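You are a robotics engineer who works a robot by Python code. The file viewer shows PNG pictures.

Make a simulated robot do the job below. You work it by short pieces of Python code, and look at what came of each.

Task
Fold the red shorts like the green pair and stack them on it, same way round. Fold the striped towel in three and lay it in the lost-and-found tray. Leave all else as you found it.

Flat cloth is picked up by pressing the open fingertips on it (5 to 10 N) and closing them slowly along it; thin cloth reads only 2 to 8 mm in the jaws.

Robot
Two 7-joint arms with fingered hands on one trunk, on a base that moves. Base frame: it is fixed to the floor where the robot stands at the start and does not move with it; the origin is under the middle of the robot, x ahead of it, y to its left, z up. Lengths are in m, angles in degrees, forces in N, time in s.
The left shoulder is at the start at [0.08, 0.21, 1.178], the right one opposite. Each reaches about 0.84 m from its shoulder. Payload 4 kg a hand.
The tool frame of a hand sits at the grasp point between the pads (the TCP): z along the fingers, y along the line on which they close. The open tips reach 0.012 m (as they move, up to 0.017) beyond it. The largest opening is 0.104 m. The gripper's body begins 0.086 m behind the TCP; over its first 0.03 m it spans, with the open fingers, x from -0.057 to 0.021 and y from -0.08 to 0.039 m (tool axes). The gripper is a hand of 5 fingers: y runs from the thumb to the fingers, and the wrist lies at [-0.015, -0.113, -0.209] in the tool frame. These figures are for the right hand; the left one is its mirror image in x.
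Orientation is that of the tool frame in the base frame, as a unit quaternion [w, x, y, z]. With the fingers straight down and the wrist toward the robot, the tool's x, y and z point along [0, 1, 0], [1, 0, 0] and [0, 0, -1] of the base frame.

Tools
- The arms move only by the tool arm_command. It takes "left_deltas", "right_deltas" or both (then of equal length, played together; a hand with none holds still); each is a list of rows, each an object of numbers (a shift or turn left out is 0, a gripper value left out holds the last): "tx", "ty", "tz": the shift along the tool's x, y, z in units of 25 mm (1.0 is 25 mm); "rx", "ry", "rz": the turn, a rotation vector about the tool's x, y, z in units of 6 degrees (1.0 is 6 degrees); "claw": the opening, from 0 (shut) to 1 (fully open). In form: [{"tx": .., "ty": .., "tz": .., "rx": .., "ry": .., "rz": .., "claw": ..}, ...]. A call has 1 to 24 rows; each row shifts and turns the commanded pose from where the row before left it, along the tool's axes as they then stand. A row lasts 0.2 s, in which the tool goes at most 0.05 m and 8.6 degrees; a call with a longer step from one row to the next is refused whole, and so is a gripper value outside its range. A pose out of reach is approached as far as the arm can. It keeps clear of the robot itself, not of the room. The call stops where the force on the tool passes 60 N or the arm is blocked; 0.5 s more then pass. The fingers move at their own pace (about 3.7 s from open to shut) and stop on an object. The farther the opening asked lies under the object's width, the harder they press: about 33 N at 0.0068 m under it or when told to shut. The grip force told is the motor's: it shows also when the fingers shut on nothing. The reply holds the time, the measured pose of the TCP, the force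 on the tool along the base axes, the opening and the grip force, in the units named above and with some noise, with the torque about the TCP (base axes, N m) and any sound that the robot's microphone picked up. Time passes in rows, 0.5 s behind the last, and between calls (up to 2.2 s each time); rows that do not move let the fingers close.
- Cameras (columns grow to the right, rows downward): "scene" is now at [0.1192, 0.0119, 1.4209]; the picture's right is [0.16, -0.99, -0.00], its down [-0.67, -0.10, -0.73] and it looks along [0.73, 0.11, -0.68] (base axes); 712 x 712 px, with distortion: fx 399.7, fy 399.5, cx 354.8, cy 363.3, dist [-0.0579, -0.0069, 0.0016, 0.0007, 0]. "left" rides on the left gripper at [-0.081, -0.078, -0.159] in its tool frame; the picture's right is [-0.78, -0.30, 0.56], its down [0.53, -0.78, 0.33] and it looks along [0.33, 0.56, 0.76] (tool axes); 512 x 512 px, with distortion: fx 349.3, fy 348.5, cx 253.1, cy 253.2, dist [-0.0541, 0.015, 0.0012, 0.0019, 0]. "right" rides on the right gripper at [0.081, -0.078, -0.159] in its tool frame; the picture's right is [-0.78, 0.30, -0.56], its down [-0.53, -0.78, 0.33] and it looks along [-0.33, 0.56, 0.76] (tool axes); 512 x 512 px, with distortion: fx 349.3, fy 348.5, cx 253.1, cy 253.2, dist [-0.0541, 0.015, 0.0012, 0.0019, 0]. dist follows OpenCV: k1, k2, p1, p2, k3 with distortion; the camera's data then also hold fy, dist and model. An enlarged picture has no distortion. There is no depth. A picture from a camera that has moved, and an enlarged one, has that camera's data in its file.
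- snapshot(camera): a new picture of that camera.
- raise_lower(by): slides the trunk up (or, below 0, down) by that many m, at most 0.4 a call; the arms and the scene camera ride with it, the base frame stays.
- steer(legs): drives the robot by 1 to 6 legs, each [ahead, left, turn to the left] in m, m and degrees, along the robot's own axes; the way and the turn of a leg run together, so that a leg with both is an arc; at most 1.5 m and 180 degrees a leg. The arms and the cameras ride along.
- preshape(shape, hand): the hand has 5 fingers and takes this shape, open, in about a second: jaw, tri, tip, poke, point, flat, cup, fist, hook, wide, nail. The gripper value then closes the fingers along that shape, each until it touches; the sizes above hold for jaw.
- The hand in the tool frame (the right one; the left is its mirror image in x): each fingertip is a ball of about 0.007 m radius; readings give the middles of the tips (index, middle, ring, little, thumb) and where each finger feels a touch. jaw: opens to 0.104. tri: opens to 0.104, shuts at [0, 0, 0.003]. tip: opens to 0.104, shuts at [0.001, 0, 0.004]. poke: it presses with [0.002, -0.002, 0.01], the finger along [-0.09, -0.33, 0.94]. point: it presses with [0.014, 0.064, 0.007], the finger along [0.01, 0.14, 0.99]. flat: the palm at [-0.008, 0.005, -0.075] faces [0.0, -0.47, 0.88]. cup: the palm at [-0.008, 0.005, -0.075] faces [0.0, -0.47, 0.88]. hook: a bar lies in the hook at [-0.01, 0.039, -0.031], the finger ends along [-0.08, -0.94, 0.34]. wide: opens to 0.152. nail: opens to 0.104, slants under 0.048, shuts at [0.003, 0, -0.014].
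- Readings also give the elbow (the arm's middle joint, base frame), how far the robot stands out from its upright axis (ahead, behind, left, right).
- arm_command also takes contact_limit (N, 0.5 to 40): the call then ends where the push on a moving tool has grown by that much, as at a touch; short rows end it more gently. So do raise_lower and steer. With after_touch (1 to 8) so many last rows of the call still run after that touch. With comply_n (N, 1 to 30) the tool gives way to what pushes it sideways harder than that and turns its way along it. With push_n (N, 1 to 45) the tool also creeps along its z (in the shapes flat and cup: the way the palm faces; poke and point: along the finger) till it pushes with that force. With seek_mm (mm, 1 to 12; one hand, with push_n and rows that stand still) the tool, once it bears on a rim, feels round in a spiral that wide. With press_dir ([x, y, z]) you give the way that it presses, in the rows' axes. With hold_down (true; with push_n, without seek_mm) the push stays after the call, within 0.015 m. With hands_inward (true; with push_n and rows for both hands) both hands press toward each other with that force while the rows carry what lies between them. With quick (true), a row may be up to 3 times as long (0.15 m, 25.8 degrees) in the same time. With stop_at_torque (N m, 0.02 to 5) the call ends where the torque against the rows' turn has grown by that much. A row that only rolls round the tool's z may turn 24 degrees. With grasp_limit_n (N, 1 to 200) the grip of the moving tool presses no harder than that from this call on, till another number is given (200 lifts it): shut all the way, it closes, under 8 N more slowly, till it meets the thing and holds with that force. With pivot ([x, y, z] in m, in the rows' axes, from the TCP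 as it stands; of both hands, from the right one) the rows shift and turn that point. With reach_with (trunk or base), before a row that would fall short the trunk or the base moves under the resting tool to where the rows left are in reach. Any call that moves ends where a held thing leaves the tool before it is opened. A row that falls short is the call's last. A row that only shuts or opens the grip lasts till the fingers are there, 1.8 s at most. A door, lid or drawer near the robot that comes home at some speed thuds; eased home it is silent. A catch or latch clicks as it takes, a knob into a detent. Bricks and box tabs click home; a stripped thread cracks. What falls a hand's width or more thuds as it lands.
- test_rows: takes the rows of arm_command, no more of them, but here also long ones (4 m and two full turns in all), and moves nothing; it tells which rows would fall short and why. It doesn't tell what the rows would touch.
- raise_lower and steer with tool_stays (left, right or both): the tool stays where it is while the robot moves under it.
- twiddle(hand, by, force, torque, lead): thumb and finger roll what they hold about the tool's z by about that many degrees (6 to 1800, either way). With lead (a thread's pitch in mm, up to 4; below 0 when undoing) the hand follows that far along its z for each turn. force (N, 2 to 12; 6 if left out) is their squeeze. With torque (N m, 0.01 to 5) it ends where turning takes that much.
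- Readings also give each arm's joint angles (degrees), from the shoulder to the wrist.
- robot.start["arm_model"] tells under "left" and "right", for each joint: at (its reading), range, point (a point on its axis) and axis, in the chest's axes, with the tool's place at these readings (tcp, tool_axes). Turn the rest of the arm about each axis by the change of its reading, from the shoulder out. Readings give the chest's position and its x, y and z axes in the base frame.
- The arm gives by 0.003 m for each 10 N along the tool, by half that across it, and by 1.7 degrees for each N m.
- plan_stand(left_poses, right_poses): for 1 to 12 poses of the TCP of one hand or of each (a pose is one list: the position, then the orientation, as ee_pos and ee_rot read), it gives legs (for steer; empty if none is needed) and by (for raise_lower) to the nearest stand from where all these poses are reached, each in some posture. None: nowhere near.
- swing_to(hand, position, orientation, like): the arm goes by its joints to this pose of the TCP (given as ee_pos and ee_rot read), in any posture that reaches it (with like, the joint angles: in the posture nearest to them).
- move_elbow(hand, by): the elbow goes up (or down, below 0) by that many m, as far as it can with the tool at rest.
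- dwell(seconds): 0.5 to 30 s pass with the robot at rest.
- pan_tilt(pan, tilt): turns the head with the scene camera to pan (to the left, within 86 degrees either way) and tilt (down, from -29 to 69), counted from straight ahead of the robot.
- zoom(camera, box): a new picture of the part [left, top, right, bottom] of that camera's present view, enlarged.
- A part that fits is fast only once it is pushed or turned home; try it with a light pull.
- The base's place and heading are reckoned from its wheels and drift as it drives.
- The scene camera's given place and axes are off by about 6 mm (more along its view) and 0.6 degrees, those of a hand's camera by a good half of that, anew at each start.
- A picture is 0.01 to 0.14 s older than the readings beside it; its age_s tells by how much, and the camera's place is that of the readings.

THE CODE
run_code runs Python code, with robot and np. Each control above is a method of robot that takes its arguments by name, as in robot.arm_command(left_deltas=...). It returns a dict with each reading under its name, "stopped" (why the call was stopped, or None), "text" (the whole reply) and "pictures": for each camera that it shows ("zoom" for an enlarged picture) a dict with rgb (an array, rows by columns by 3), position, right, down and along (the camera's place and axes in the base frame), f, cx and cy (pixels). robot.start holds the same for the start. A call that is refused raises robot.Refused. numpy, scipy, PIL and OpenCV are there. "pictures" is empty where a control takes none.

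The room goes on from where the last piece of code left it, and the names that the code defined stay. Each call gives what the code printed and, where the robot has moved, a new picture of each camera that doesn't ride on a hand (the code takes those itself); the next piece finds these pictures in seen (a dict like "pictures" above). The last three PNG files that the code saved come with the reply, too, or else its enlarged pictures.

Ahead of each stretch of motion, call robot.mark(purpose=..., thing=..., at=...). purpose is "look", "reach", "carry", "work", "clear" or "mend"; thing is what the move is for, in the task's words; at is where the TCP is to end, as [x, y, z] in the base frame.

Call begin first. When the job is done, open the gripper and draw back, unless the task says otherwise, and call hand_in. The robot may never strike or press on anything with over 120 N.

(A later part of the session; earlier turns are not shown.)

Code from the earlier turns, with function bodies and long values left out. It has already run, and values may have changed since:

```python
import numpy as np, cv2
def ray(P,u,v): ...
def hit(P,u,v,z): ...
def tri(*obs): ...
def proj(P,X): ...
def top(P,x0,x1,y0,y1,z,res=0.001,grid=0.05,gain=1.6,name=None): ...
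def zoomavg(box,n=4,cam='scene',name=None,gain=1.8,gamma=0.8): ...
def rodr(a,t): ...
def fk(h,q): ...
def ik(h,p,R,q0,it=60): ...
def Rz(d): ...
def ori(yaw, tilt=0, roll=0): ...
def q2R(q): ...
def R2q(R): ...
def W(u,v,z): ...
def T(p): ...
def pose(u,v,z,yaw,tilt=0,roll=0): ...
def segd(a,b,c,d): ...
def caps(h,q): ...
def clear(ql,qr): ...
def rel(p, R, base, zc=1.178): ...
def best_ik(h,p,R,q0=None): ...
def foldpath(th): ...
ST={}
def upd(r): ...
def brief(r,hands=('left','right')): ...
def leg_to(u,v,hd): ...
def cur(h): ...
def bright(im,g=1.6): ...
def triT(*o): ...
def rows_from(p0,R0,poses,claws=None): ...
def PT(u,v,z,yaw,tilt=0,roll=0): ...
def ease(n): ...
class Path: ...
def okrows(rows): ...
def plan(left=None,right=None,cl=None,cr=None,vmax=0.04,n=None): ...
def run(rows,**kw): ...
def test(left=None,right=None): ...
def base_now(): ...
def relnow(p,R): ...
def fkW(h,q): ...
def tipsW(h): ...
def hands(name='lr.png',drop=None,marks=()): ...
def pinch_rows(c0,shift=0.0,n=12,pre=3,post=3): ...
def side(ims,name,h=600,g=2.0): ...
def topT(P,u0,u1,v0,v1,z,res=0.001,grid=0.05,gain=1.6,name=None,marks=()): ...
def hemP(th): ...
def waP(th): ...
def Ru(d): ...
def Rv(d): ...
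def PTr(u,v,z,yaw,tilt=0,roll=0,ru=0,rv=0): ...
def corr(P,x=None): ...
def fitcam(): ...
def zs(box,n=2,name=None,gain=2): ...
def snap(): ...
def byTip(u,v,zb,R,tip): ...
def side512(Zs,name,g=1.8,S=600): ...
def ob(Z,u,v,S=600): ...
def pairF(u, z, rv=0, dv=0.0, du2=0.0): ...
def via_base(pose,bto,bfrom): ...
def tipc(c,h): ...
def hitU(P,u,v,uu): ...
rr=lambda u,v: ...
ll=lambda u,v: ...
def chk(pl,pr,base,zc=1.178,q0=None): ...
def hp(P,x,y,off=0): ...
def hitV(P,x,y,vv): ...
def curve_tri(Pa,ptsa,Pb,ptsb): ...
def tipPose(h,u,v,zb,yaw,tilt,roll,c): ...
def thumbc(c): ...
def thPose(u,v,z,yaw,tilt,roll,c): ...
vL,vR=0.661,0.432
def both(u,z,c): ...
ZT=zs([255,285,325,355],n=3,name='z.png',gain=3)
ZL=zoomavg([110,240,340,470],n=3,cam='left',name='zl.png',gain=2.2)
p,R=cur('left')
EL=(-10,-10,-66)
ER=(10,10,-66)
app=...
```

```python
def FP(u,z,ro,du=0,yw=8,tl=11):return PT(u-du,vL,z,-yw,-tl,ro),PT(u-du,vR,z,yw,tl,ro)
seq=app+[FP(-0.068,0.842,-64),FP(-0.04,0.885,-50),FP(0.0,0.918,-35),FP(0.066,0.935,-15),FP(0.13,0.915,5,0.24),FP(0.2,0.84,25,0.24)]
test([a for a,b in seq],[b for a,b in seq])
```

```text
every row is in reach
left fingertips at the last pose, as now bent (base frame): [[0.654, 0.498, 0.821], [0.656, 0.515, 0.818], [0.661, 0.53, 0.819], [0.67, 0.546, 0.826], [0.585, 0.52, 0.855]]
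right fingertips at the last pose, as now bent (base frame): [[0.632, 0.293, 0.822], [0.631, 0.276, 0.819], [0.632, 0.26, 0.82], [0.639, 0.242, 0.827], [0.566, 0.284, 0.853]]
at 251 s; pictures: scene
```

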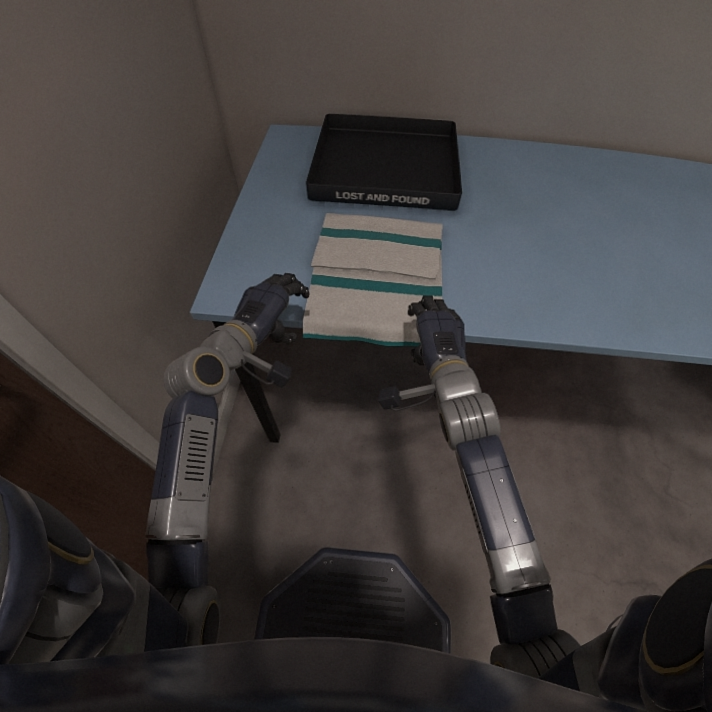

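```python
app=[both(-0.128,0.785,0.64),both(-0.108,0.753,0.64)]
robot.mark(purpose="reach",thing="striped towel",at=list(map(float,both(-0.084,0.815,0.3)[1][0])))
r=run(plan(left=[a for a,b in app],right=[b for a,b in app],cl=0.64,cr=0.64,vmax=0.02));brief(r)
print(np.round([T(t) for t in tipsW('left')],4));print(np.round([T(t) for t in tipsW('right')],4))
L3,R3=hands()
Z=zs([260,270,450,400],n=2,name='z.png',gain=1.8)
```

```text
t 254.6 stopped: None base [-0.0055, 0.4373, -4.9] chest z 1.1972
  left T [-0.0938, 0.6591, 0.7917] F [-4.2, -3.7, -0.1] w 0.0675 g 0.0 q [60.2, 3.9, -64.4, 59.5, 161.6, -45.0, -155.6] elb [-0.59, 0.76, 0.9]
  right T [-0.0943, 0.4338, 0.7913] F [0.1, 4.3, 1.7] w 0.0645 g 0.1 q [-28.9, 1.7, 25.2, 60.0, -20.1, 43.7, 21.7] elb [-0.59, 0.32, 0.9]
  > left joints allow a turn about the tool's z of: [320.0, 0.0]
  > right joints allow a turn about the tool's z of: [150.0, -170.0]
[[-0.076   0.6499  0.8264]
 [-0.0711  0.6654  0.8255]
 [-0.0687  0.6825  0.8275]
 [-0.0737  0.6995  0.8322]
 [-0.1075  0.6608  0.7529]]
[[-0.0767  0.443   0.8269]
 [-0.0711  0.4272  0.8258]
 [-0.0689  0.4114  0.8264]
 [-0.0732  0.3923  0.8318]
 [-0.108   0.4322  0.7528]]
at 255 s; pictures: scene, lr.png, z.png
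```

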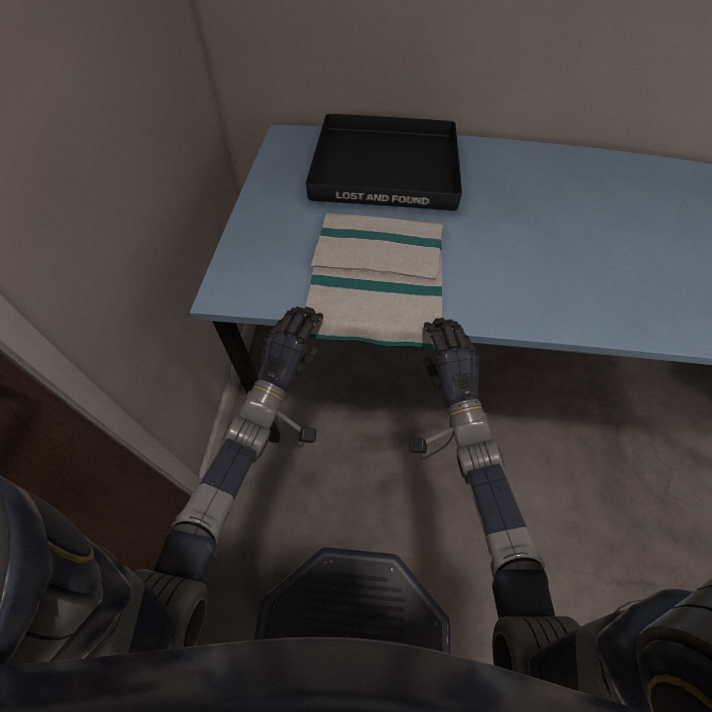

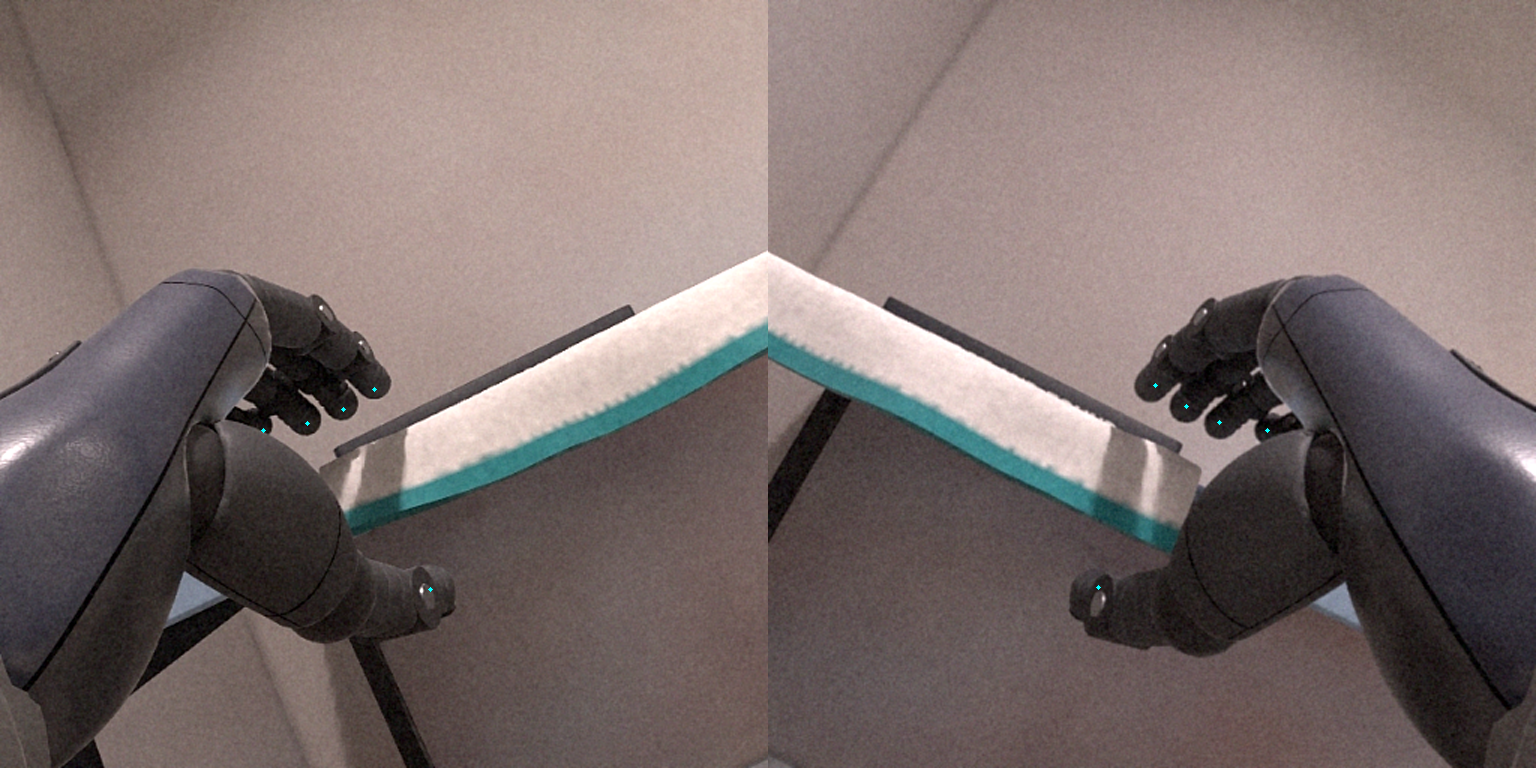

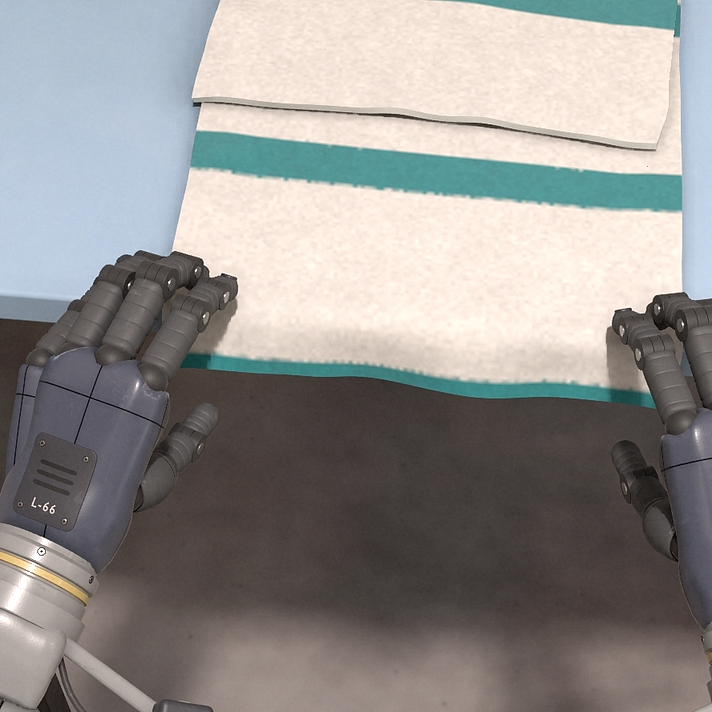

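```python
edge=[(183,368),(260,373),(360,377),(420,388),(480,397),(560,398),(620,403),(655,408)]
for x in curve_tri(L3,[hp(L3,x,y)[1:] for x,y in[(360,533),(410,515),(470,493)]],Z,edge):print(x)
for x in curve_tri(R3,[hp(R3,x,y,768)[1:] for x,y in[(1165,550),(1110,527),(1050,497)]],Z,edge):print(x)
```

```text
([-0.0924, 0.6749, 0.7779], [0.002, 0.002])
([-0.0905, 0.6579, 0.7759], [0.0001, 0.0001])
([-0.0882, 0.6344, 0.7733], [0.0001, 0.0001])
([-0.0894, 0.4166, 0.7709], [0.0029, 0.0029])
([-0.0866, 0.4353, 0.7694], [0.0, 0.0])
([-0.0864, 0.4603, 0.7696], [0.0001, 0.0001])
at 255 s; pictures: none, as the robot has not moved
```

```python
from scipy.interpolate import PchipInterpolator as PI
kn=np.array([[0,-0.108,0.753,0.64],[3,-0.085,0.751,0.64],[6,-0.063,0.752,0.64],[8,-0.068,0.761,0.64],[10,-0.079,0.771,0.62],[12,-0.086,0.784,0.56],[15,-0.086,0.803,0.44],[19,-0.083,0.816,0.28]])
f=PI(kn[:,0],kn[:,1:],axis=0);pts=f(np.arange(1,20))
Ls=[thPose(u,vL,z,*EL,c) for u,z,c in pts];Rs=[thPose(u,vR,z-0.001,*ER,c) for u,z,c in pts]
cs=[float(c) for u,z,c in pts]
rows={'left_deltas':rows_from(*cur('left'),Ls,cs),'right_deltas':rows_from(*cur('right'),Rs,cs)}
print(robot.test_rows(**rows)['text'][:200])
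r=run(rows);brief(r)
print(np.round([T(t) for t in tipsW('left')],4));print(np.round([T(t) for t in tipsW('right')],4))
L3,R3=hands()
Z=zs([260,250,450,400],n=2,name='z.png',gain=1.8)
```

```text
every row is in reach
left fingertips at the last pose, as now bent (base frame): [[0.602, 0.503, 0.873], [0.609, 0.519, 0.871], [0.613, 0.535, 0.873], [0.61, 0.553, 0.879], [0.572, 0.518, 0.799]]
rig
t 259.2 stopped: None base [-0.0055, 0.4373, -4.9] chest z 1.1972
  left T [-0.0769, 0.6601, 0.8371] F [-3.5, -3.6, -3.8] w 0.0286 g 0.1 q [19.8, 1.9, -18.9, 69.1, 148.6, -37.7, -145.1] elb [-0.59, 0.74, 0.9]
  right T [-0.0768, 0.4323, 0.8361] F [1.7, 1.5, 1.7] w 0.03 g 0.2 q [-27.3, 2.1, 24.6, 68.5, -26.2, 36.6, 28.7] elb [-0.59, 0.32, 0.9]
  > left joints allow a turn about the tool's z of: [310.0, -10.0]
  > right joints allow a turn about the tool's z of: [300.0, -170.0]
[[-0.0675  0.6519  0.8542]
 [-0.0617  0.6674  0.8552]
 [-0.0604  0.6842  0.8546]
 [-0.0632  0.7025  0.86  ]
 [-0.0834  0.661   0.8193]]
[[-0.0671  0.4406  0.8548]
 [-0.0608  0.4251  0.8536]
 [-0.0602  0.409   0.8531]
 [-0.0637  0.3897  0.8587]
 [-0.0834  0.4319  0.8158]]
at 259 s; pictures: scene, lr.png, z.png
```

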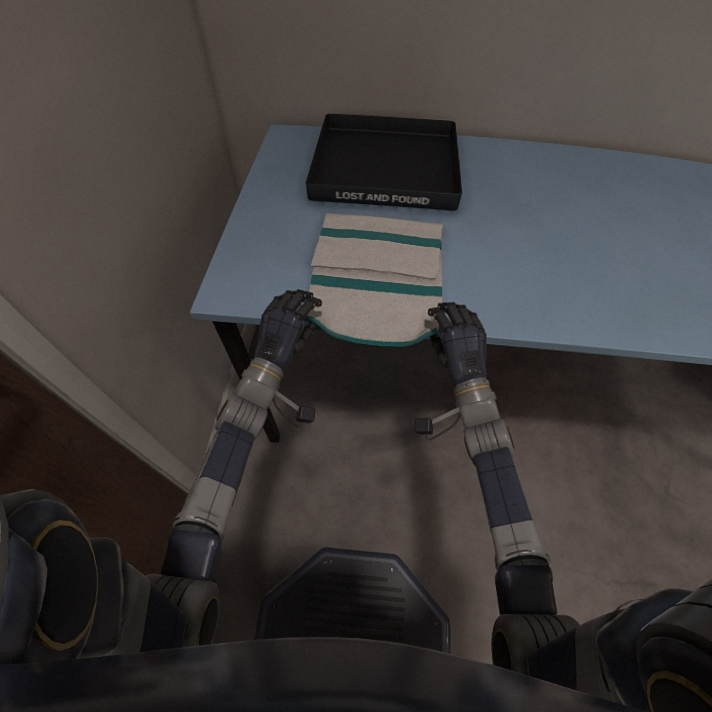

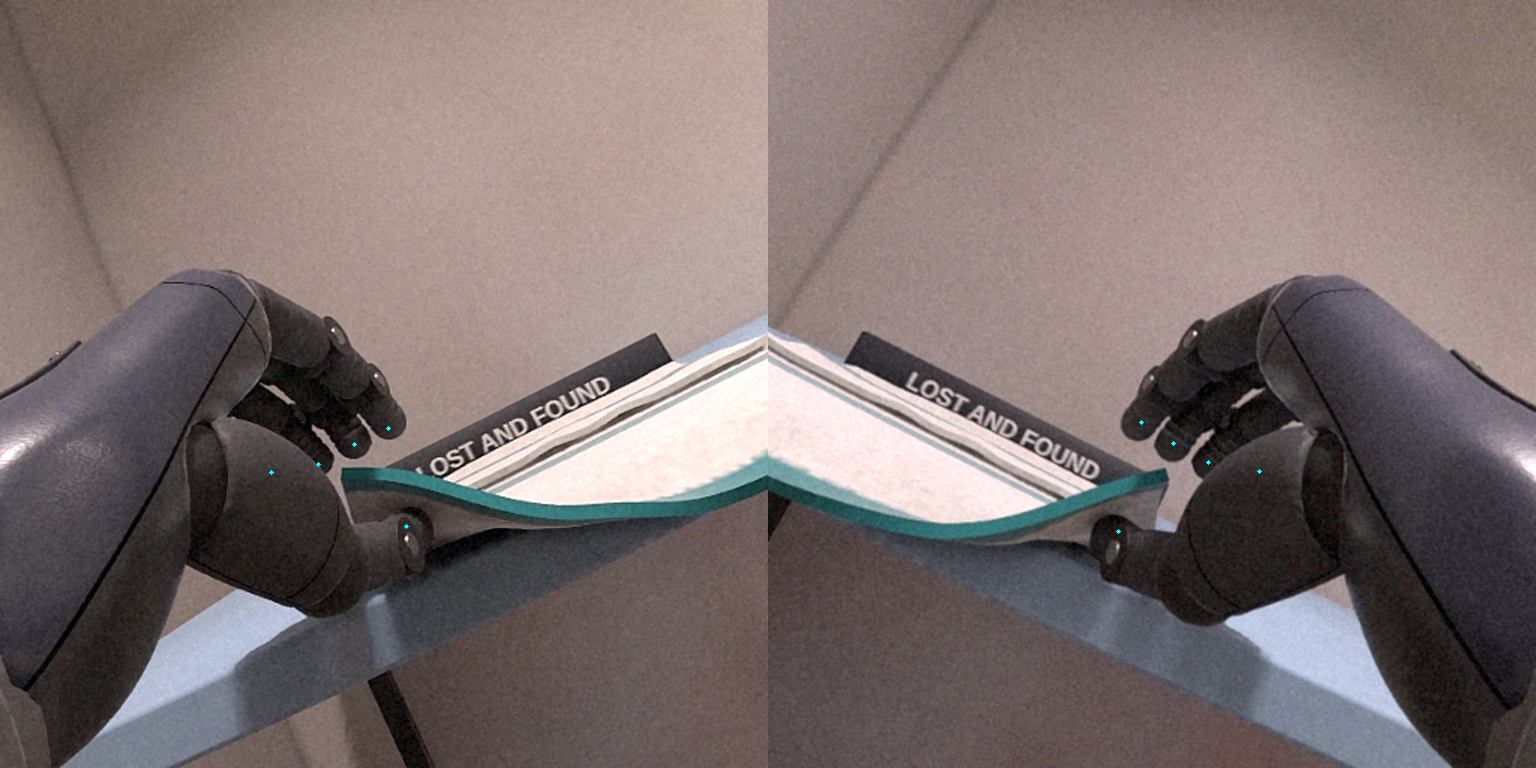

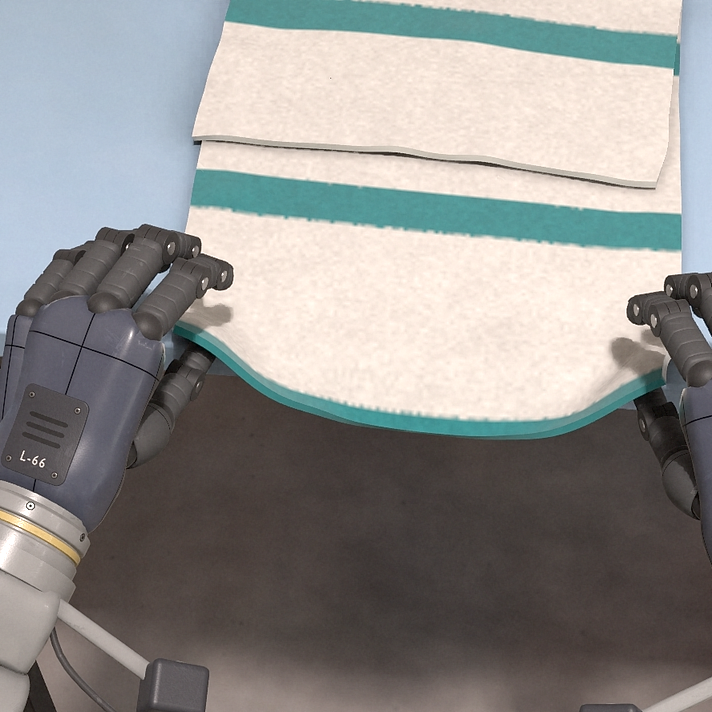

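```python
print('R corner',triT((Z,665,368),hp(R3,1166,470,768)))
print('L corner',triT((Z,170,318),hp(L3,343,468)))
eg=[(172,320),(200,331),(230,349),(260,372),(300,392)]
for x in curve_tri(L3,[hp(L3,x,y)[1:] for x,y in[(365,467),(400,469),(440,477)]],Z,eg):print(x)
eg=[(665,368),(640,379),(610,396),(580,412)]
for x in curve_tri(R3,[hp(R3,x,y,768)[1:] for x,y in[(1150,473),(1110,482),(1070,495)]],Z,eg):print(x)
```

```text
R corner ([-0.0914, 0.4267, 0.8414], [0.0003, 0.0003])
L corner ([-0.088, 0.6724, 0.8469], [0.0012, 0.0012])
([-0.0901, 0.6639, 0.8436], [0.0, 0.0])
([-0.0911, 0.6534, 0.8376], [0.0, 0.0])
([-0.0923, 0.6425, 0.8293], [0.0, 0.0])
([-0.0926, 0.4315, 0.8381], [0.0, 0.0])
([-0.0948, 0.4423, 0.8296], [0.0, 0.0])
([-0.0967, 0.4521, 0.8204], [0.0, 0.0])
at 259 s; pictures: none, as the robot has not moved
```

```python
gl=PT(-0.068,0.657,0.825,-10,-10,-58);gr=PT(-0.068,0.436,0.824,10,10,-58)
rows=plan(left=[gl],right=[gr],n=5)
for h in rows:
    for x,cc in zip(rows[h],[0.26,0.22,0.18,0.14,0.10]):x['claw']=cc
    rows[h]+=[{'claw':0.05},{'claw':0.0},{'claw':0.0},{'claw':0.0}]
r=run(rows,grasp_limit_n=15);brief(r)
L3,R3=hands()
Z=zs([260,250,450,400],n=2,name='z.png',gain=1.8)
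```

```text
t 261.7 stopped: None base [-0.0055, 0.4373, -4.9] chest z 1.1972
  left T [-0.0679, 0.6568, 0.825] F [-4.1, -1.3, -0.9] w 0.0073 g 14.7 q [19.9, 2.6, -20.0, 72.2, 138.6, -27.7, -133.9] elb [-0.58, 0.75, 0.9]
  right T [-0.0676, 0.436, 0.8243] F [2.7, 2.9, 2.9] w 0.0073 g 15.2 q [-26.4, 2.7, 23.3, 72.1, -36.5, 25.3, 39.3] elb [-0.58, 0.33, 0.9]
  > left_mean force: [-3.97, -1.33, -0.9]
  > right_mean force: [2.72, 2.83, 2.9]
  > left joints allow a turn about the tool's z of: [310.0, -10.0]
  > right joints allow a turn about the tool's z of: [0.0, -280.0]
at 262 s; pictures: scene, lr.png, z.png
```

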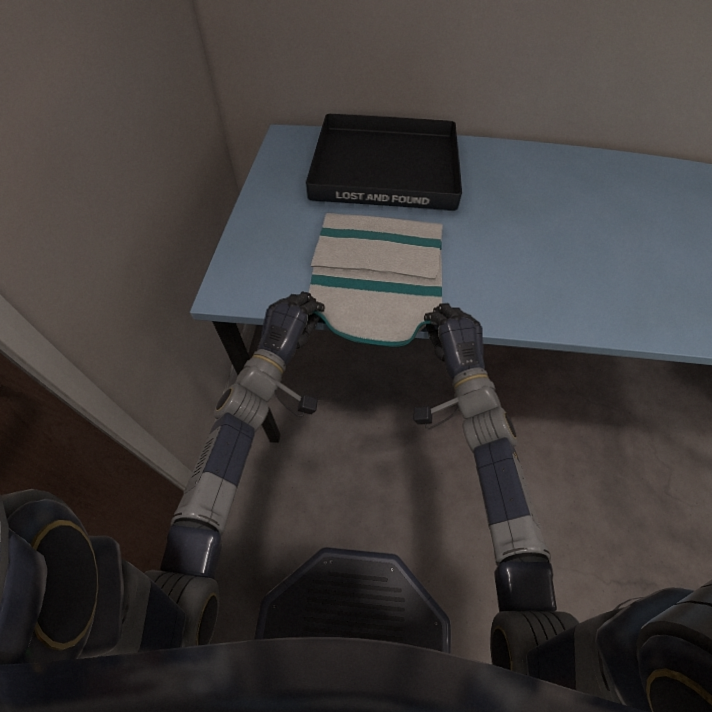

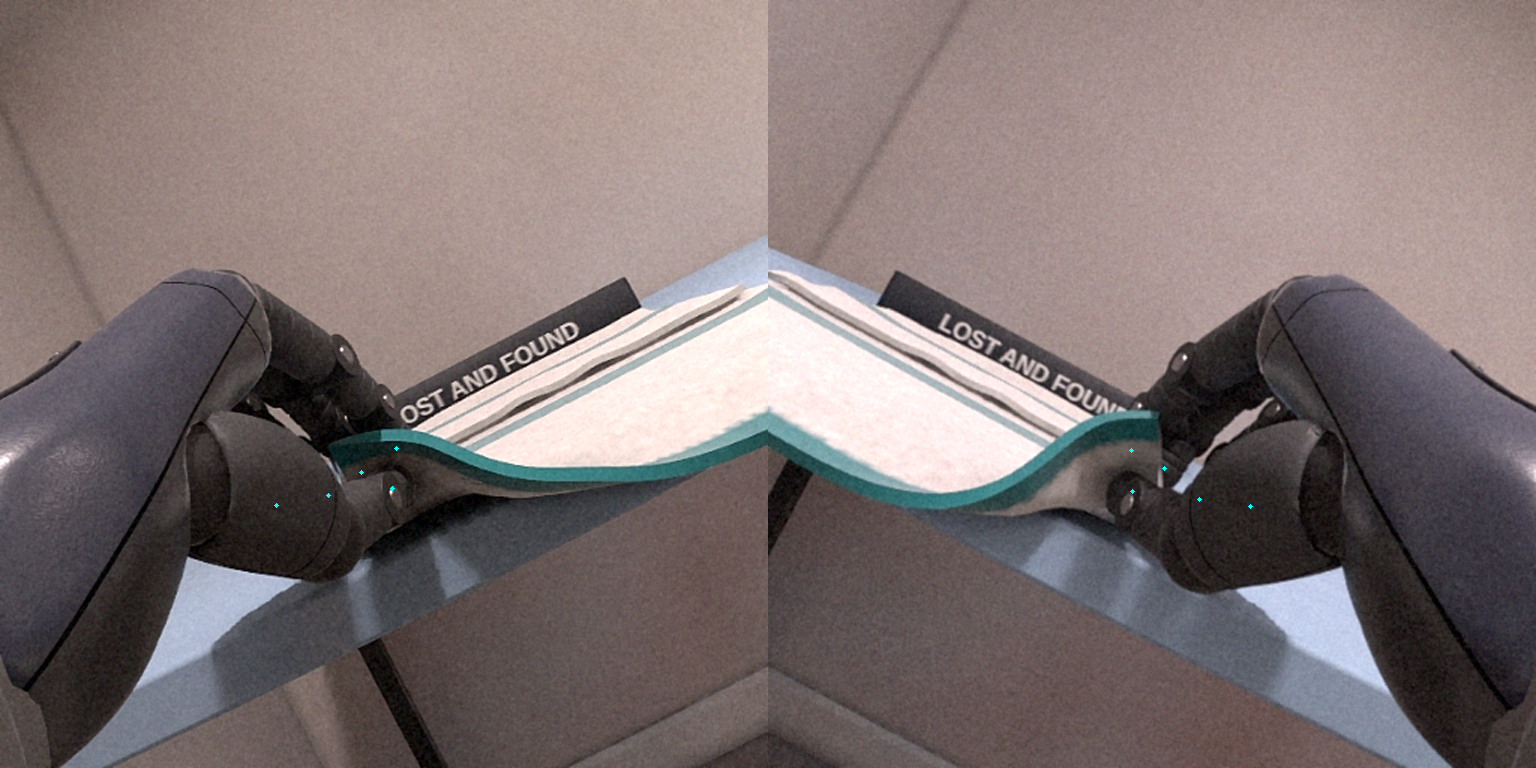

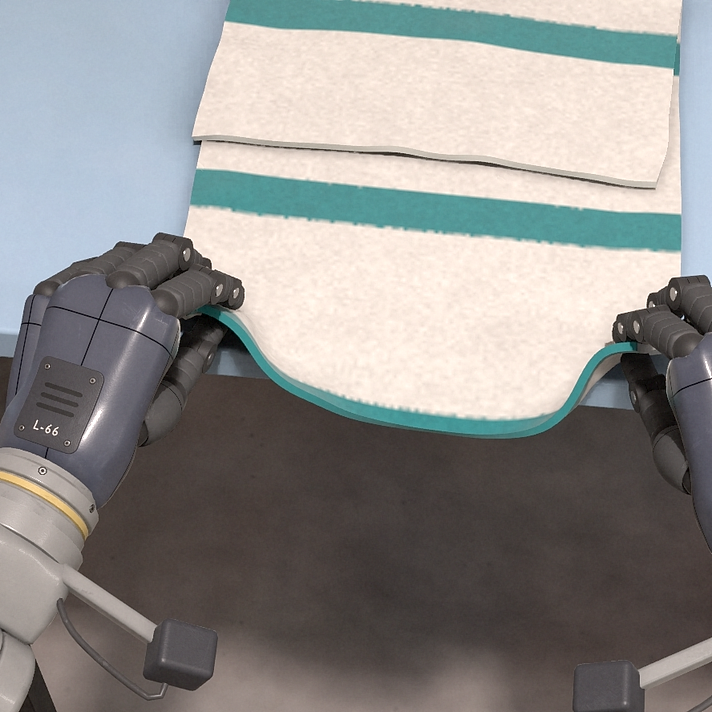

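```python
def FP2(u,z,ro,vl=0.669,vr=0.424,yw=7,tl=10,sk=0.0):return PT(u+sk,vl,z,-yw,-tl,ro),PT(u-sk,vr,z,yw,tl,ro)
seq=[FP2(-0.052,0.866,-50,0.663,0.430,9),FP2(-0.005,0.916,-33,0.668,0.425,8),FP2(0.066,0.940,-12,sk=0.003)]
test([a for a,b in seq],[b for a,b in seq])
robot.mark(purpose="work",thing="striped towel",at=list(map(float,W(0.2,0.424,0.84))))
r=run(plan(left=[a for a,b in seq],right=[b for a,b in seq],vmax=0.018));brief(r)
L3,R3=hands()
Z=zs([260,170,470,380],n=2,name='z.png',gain=1.8)
```

```text
every row is in reach
left fingertips at the last pose, as now bent (base frame): [[0.741, 0.5, 0.94], [0.742, 0.518, 0.938], [0.744, 0.534, 0.937], [0.748, 0.552, 0.946], [0.728, 0.51, 0.938]]
right fingertips at the last pose, as now bent (base frame): [[0.712, 0.275, 0.939], [0.714, 0.259, 0.937], [0.709, 0.241, 0.936], [0.71, 0.224, 0.946], [0.697, 0.269, 0.937]]
t 267.3 stopped: None base [-0.0055, 0.4373, -4.9] chest z 1.1971
  left T [0.0691, 0.6678, 0.9404] F [-0.4, -2.4, -1.8] w 0.0046 g 15.1 q [8.2, 52.6, -18.1, 58.9, 23.5, -60.1, 2.2] elb [-0.35, 0.78, 1.0]
  right T [0.0629, 0.4248, 0.9392] F [-0.4, 2.8, 0.0] w 0.0043 g 15.2 q [24.7, 67.3, -68.3, 60.8, 46.5, -47.8, 30.0] elb [-0.33, 0.19, 1.08]
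  > left joints allow a turn about the tool's z of: [60.0, -90.0]
  > right joints allow a turn about the tool's z of: [90.0, -70.0]
at 268 s; pictures: scene, lr.png, z.png
```

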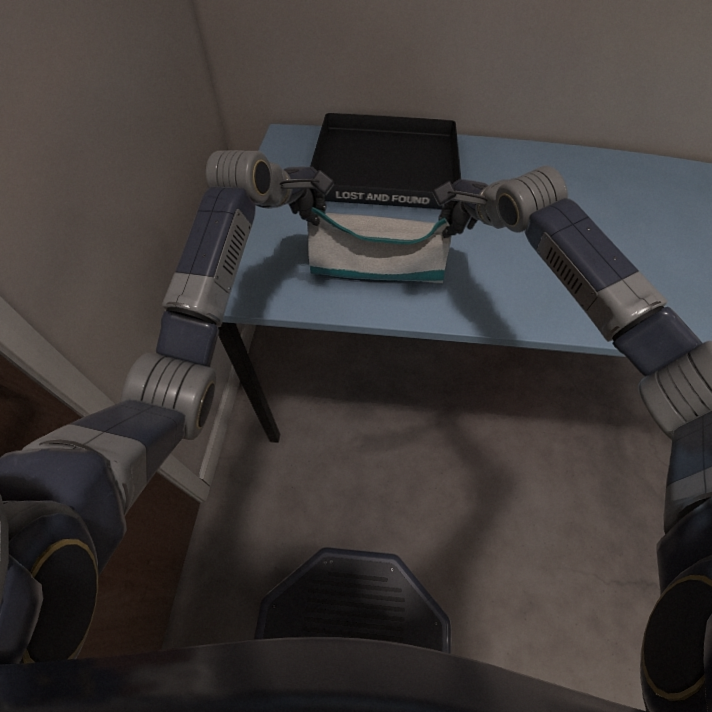

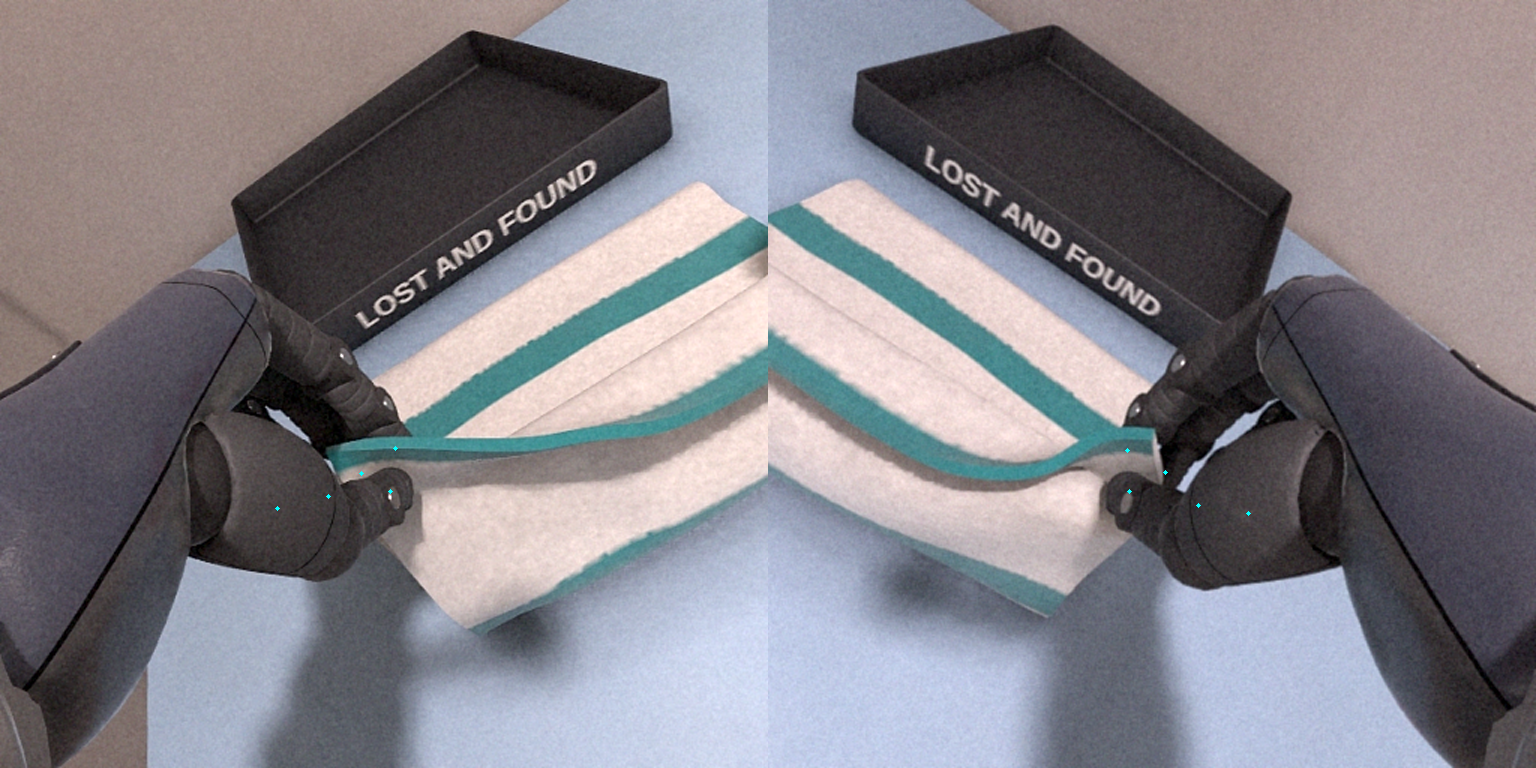

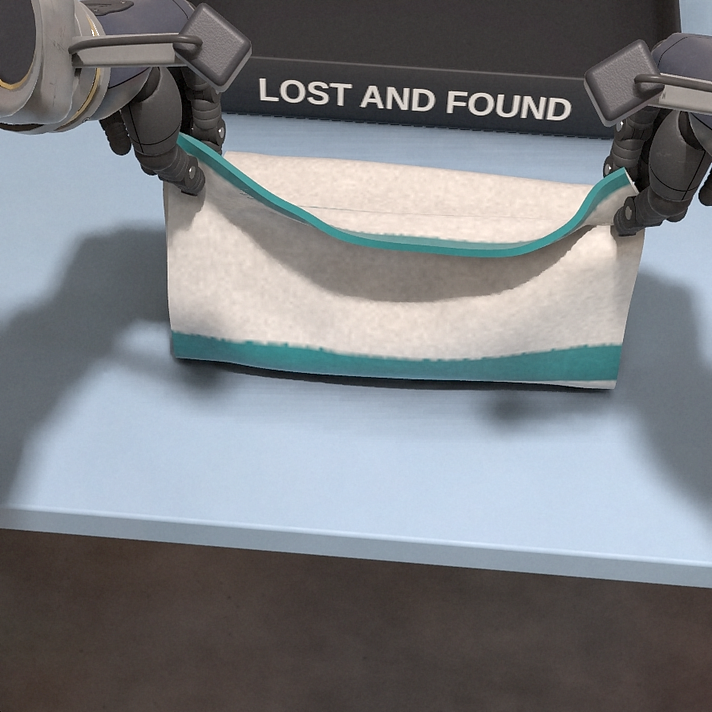

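```python
r=upd(robot.steer(legs=[leg_to(-0.42,0.535,0)],tool_stays='both'));brief(r);print(base_now())
L3,R3=hands()
Z=zs([240,220,480,460],n=2,name='z.png',gain=1.8)
topT(Z,-0.05,0.32,0.36,0.76,0.808,res=0.0005,name='t.png',gain=1.3);
```

```text
t 273.6 stopped: None base [0.2371, 0.4276, -5.3] chest z 1.1971
  left T [0.073, 0.6715, 0.9401] F [-1.0, -2.4, 0.2] w 0.0046 g 15.2 q [16.2, 14.2, -20.0, 118.7, 13.9, -82.4, 5.4] elb [-0.28, 0.77, 0.9]
  right T [0.0674, 0.4272, 0.9399] F [-0.5, 1.9, 0.4] w 0.0043 g 14.6 q [57.9, 47.2, -86.2, 119.4, 24.3, -70.3, 47.3] elb [-0.24, 0.13, 0.99]
(np.float64(-0.4156512836847801), np.float64(0.5410190665505186), 0.0)
at 274 s; pictures: scene, lr.png, z.png, t.png
```

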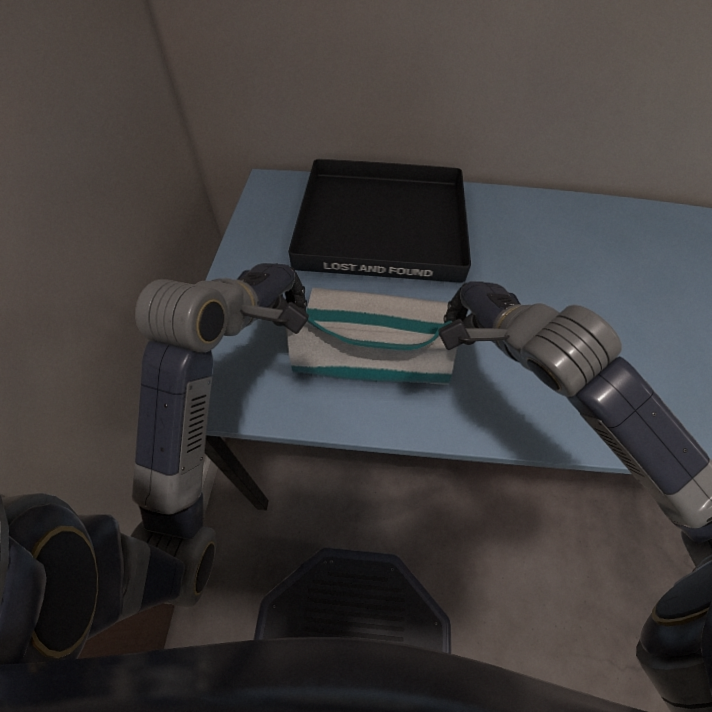

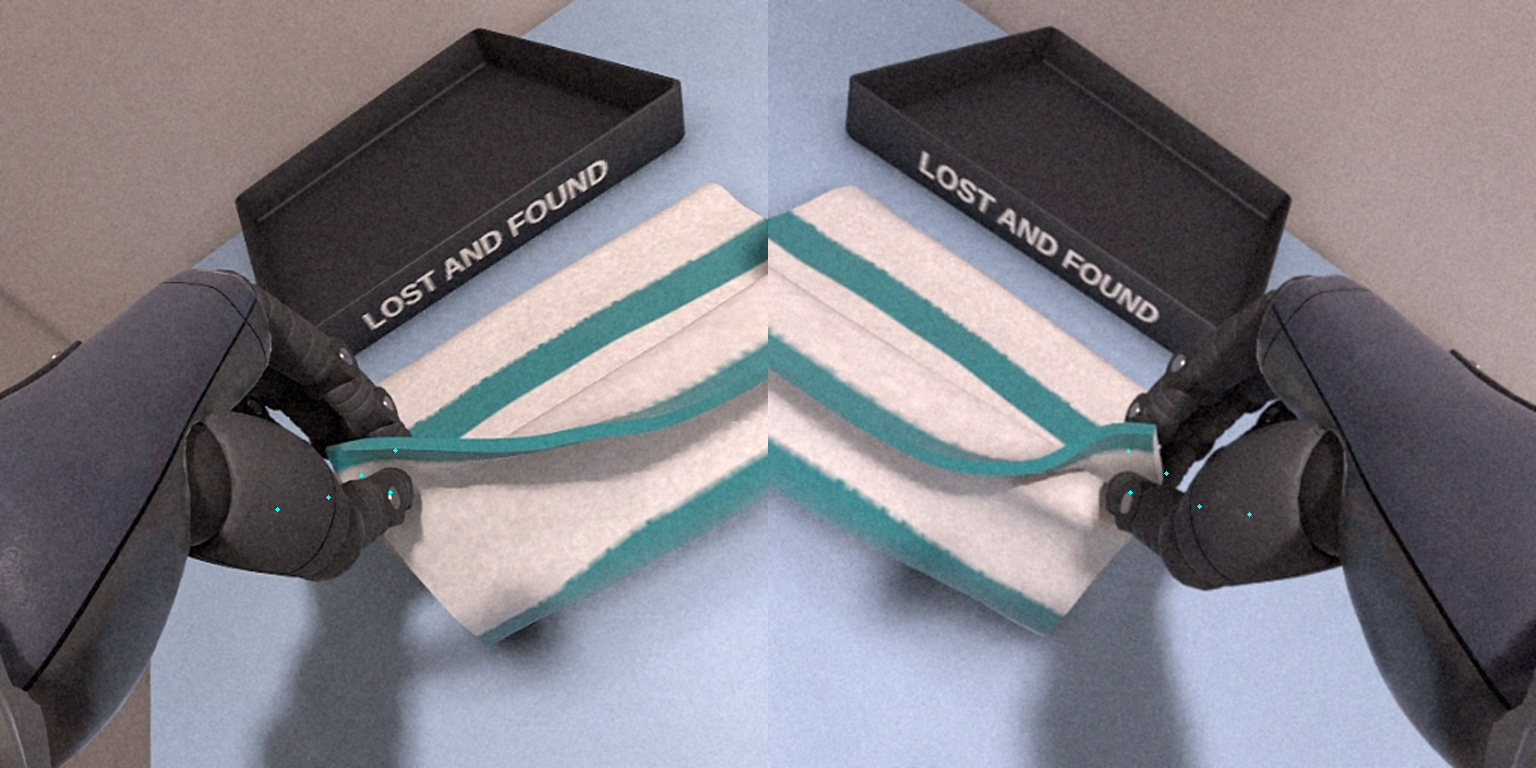

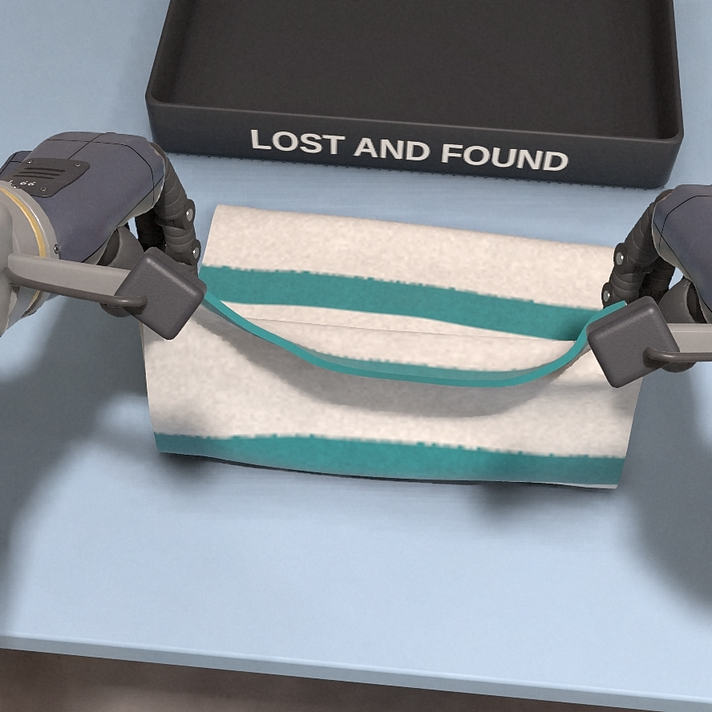

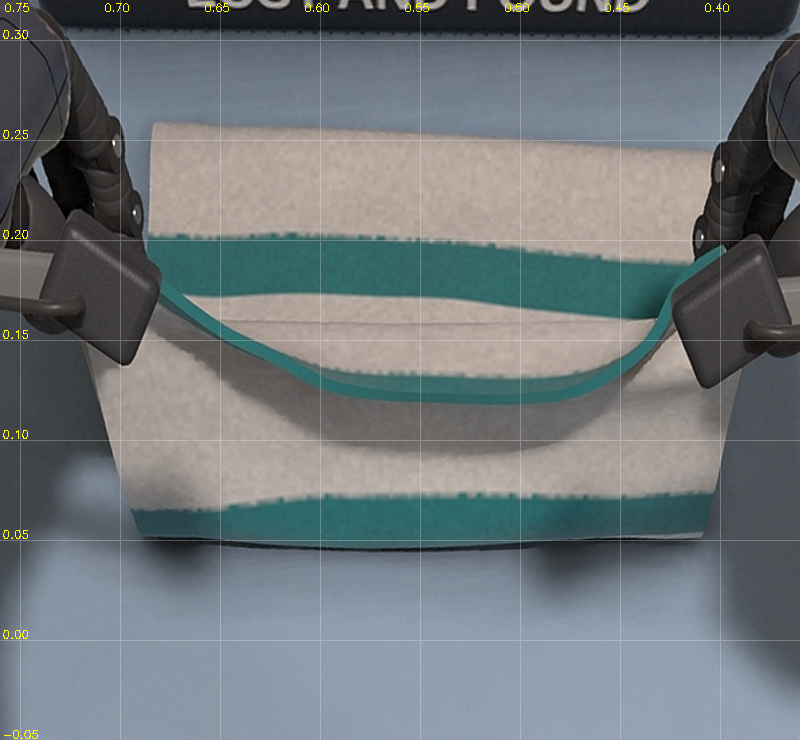

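```python
seq=[FP2(0.130,0.922,4,0.672,0.424,6,11,0.005),FP2(0.176,0.878,17,0.671,0.423,5,11,0.007),FP2(0.199,0.835,26,0.670,0.422,5,11,0.008)]
test([a for a,b in seq],[b for a,b in seq])
r=run(plan(left=[a for a,b in seq],right=[b for a,b in seq],vmax=0.016));brief(r)
L3,R3=hands()
Z=zs([250,220,490,460],n=2,name='z.png',gain=1.8)
topT(Z,-0.0,0.32,0.36,0.76,0.813,res=0.0005,name='t.png',gain=1.3);
```

```text
every row is in reach
left fingertips at the last pose, as now bent (base frame): [[0.876, 0.491, 0.828], [0.876, 0.508, 0.828], [0.876, 0.525, 0.828], [0.885, 0.541, 0.835], [0.864, 0.501, 0.836]]
right fingertips at the last pose, as now bent (base frame): [[0.837, 0.262, 0.829], [0.836, 0.244, 0.826], [0.831, 0.228, 0.829], [0.837, 0.211, 0.836], [0.824, 0.255, 0.836]]
t 276.9 stopped: None base [0.2369, 0.4276, -5.3] chest z 1.1964
  left T [0.2073, 0.6695, 0.8349] F [0.0, -2.5, -0.5] w 0.0046 g 15.1 q [3.8, 56.0, -17.0, 42.4, 22.4, -85.0, 8.7] elb [-0.1, 0.77, 1.01]
  right T [0.1913, 0.4231, 0.8352] F [-1.5, 3.4, 1.6] w 0.0043 g 14.8 q [18.9, 64.8, -66.9, 48.9, 60.9, -75.0, 25.0] elb [-0.09, 0.22, 1.06]
  > left joints allow a turn about the tool's z of: [40.0, -60.0]
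  > right joints allow a turn about the tool's z of: [60.0, -50.0]
at 277 s; pictures: scene, lr.png, z.png, t.png
```

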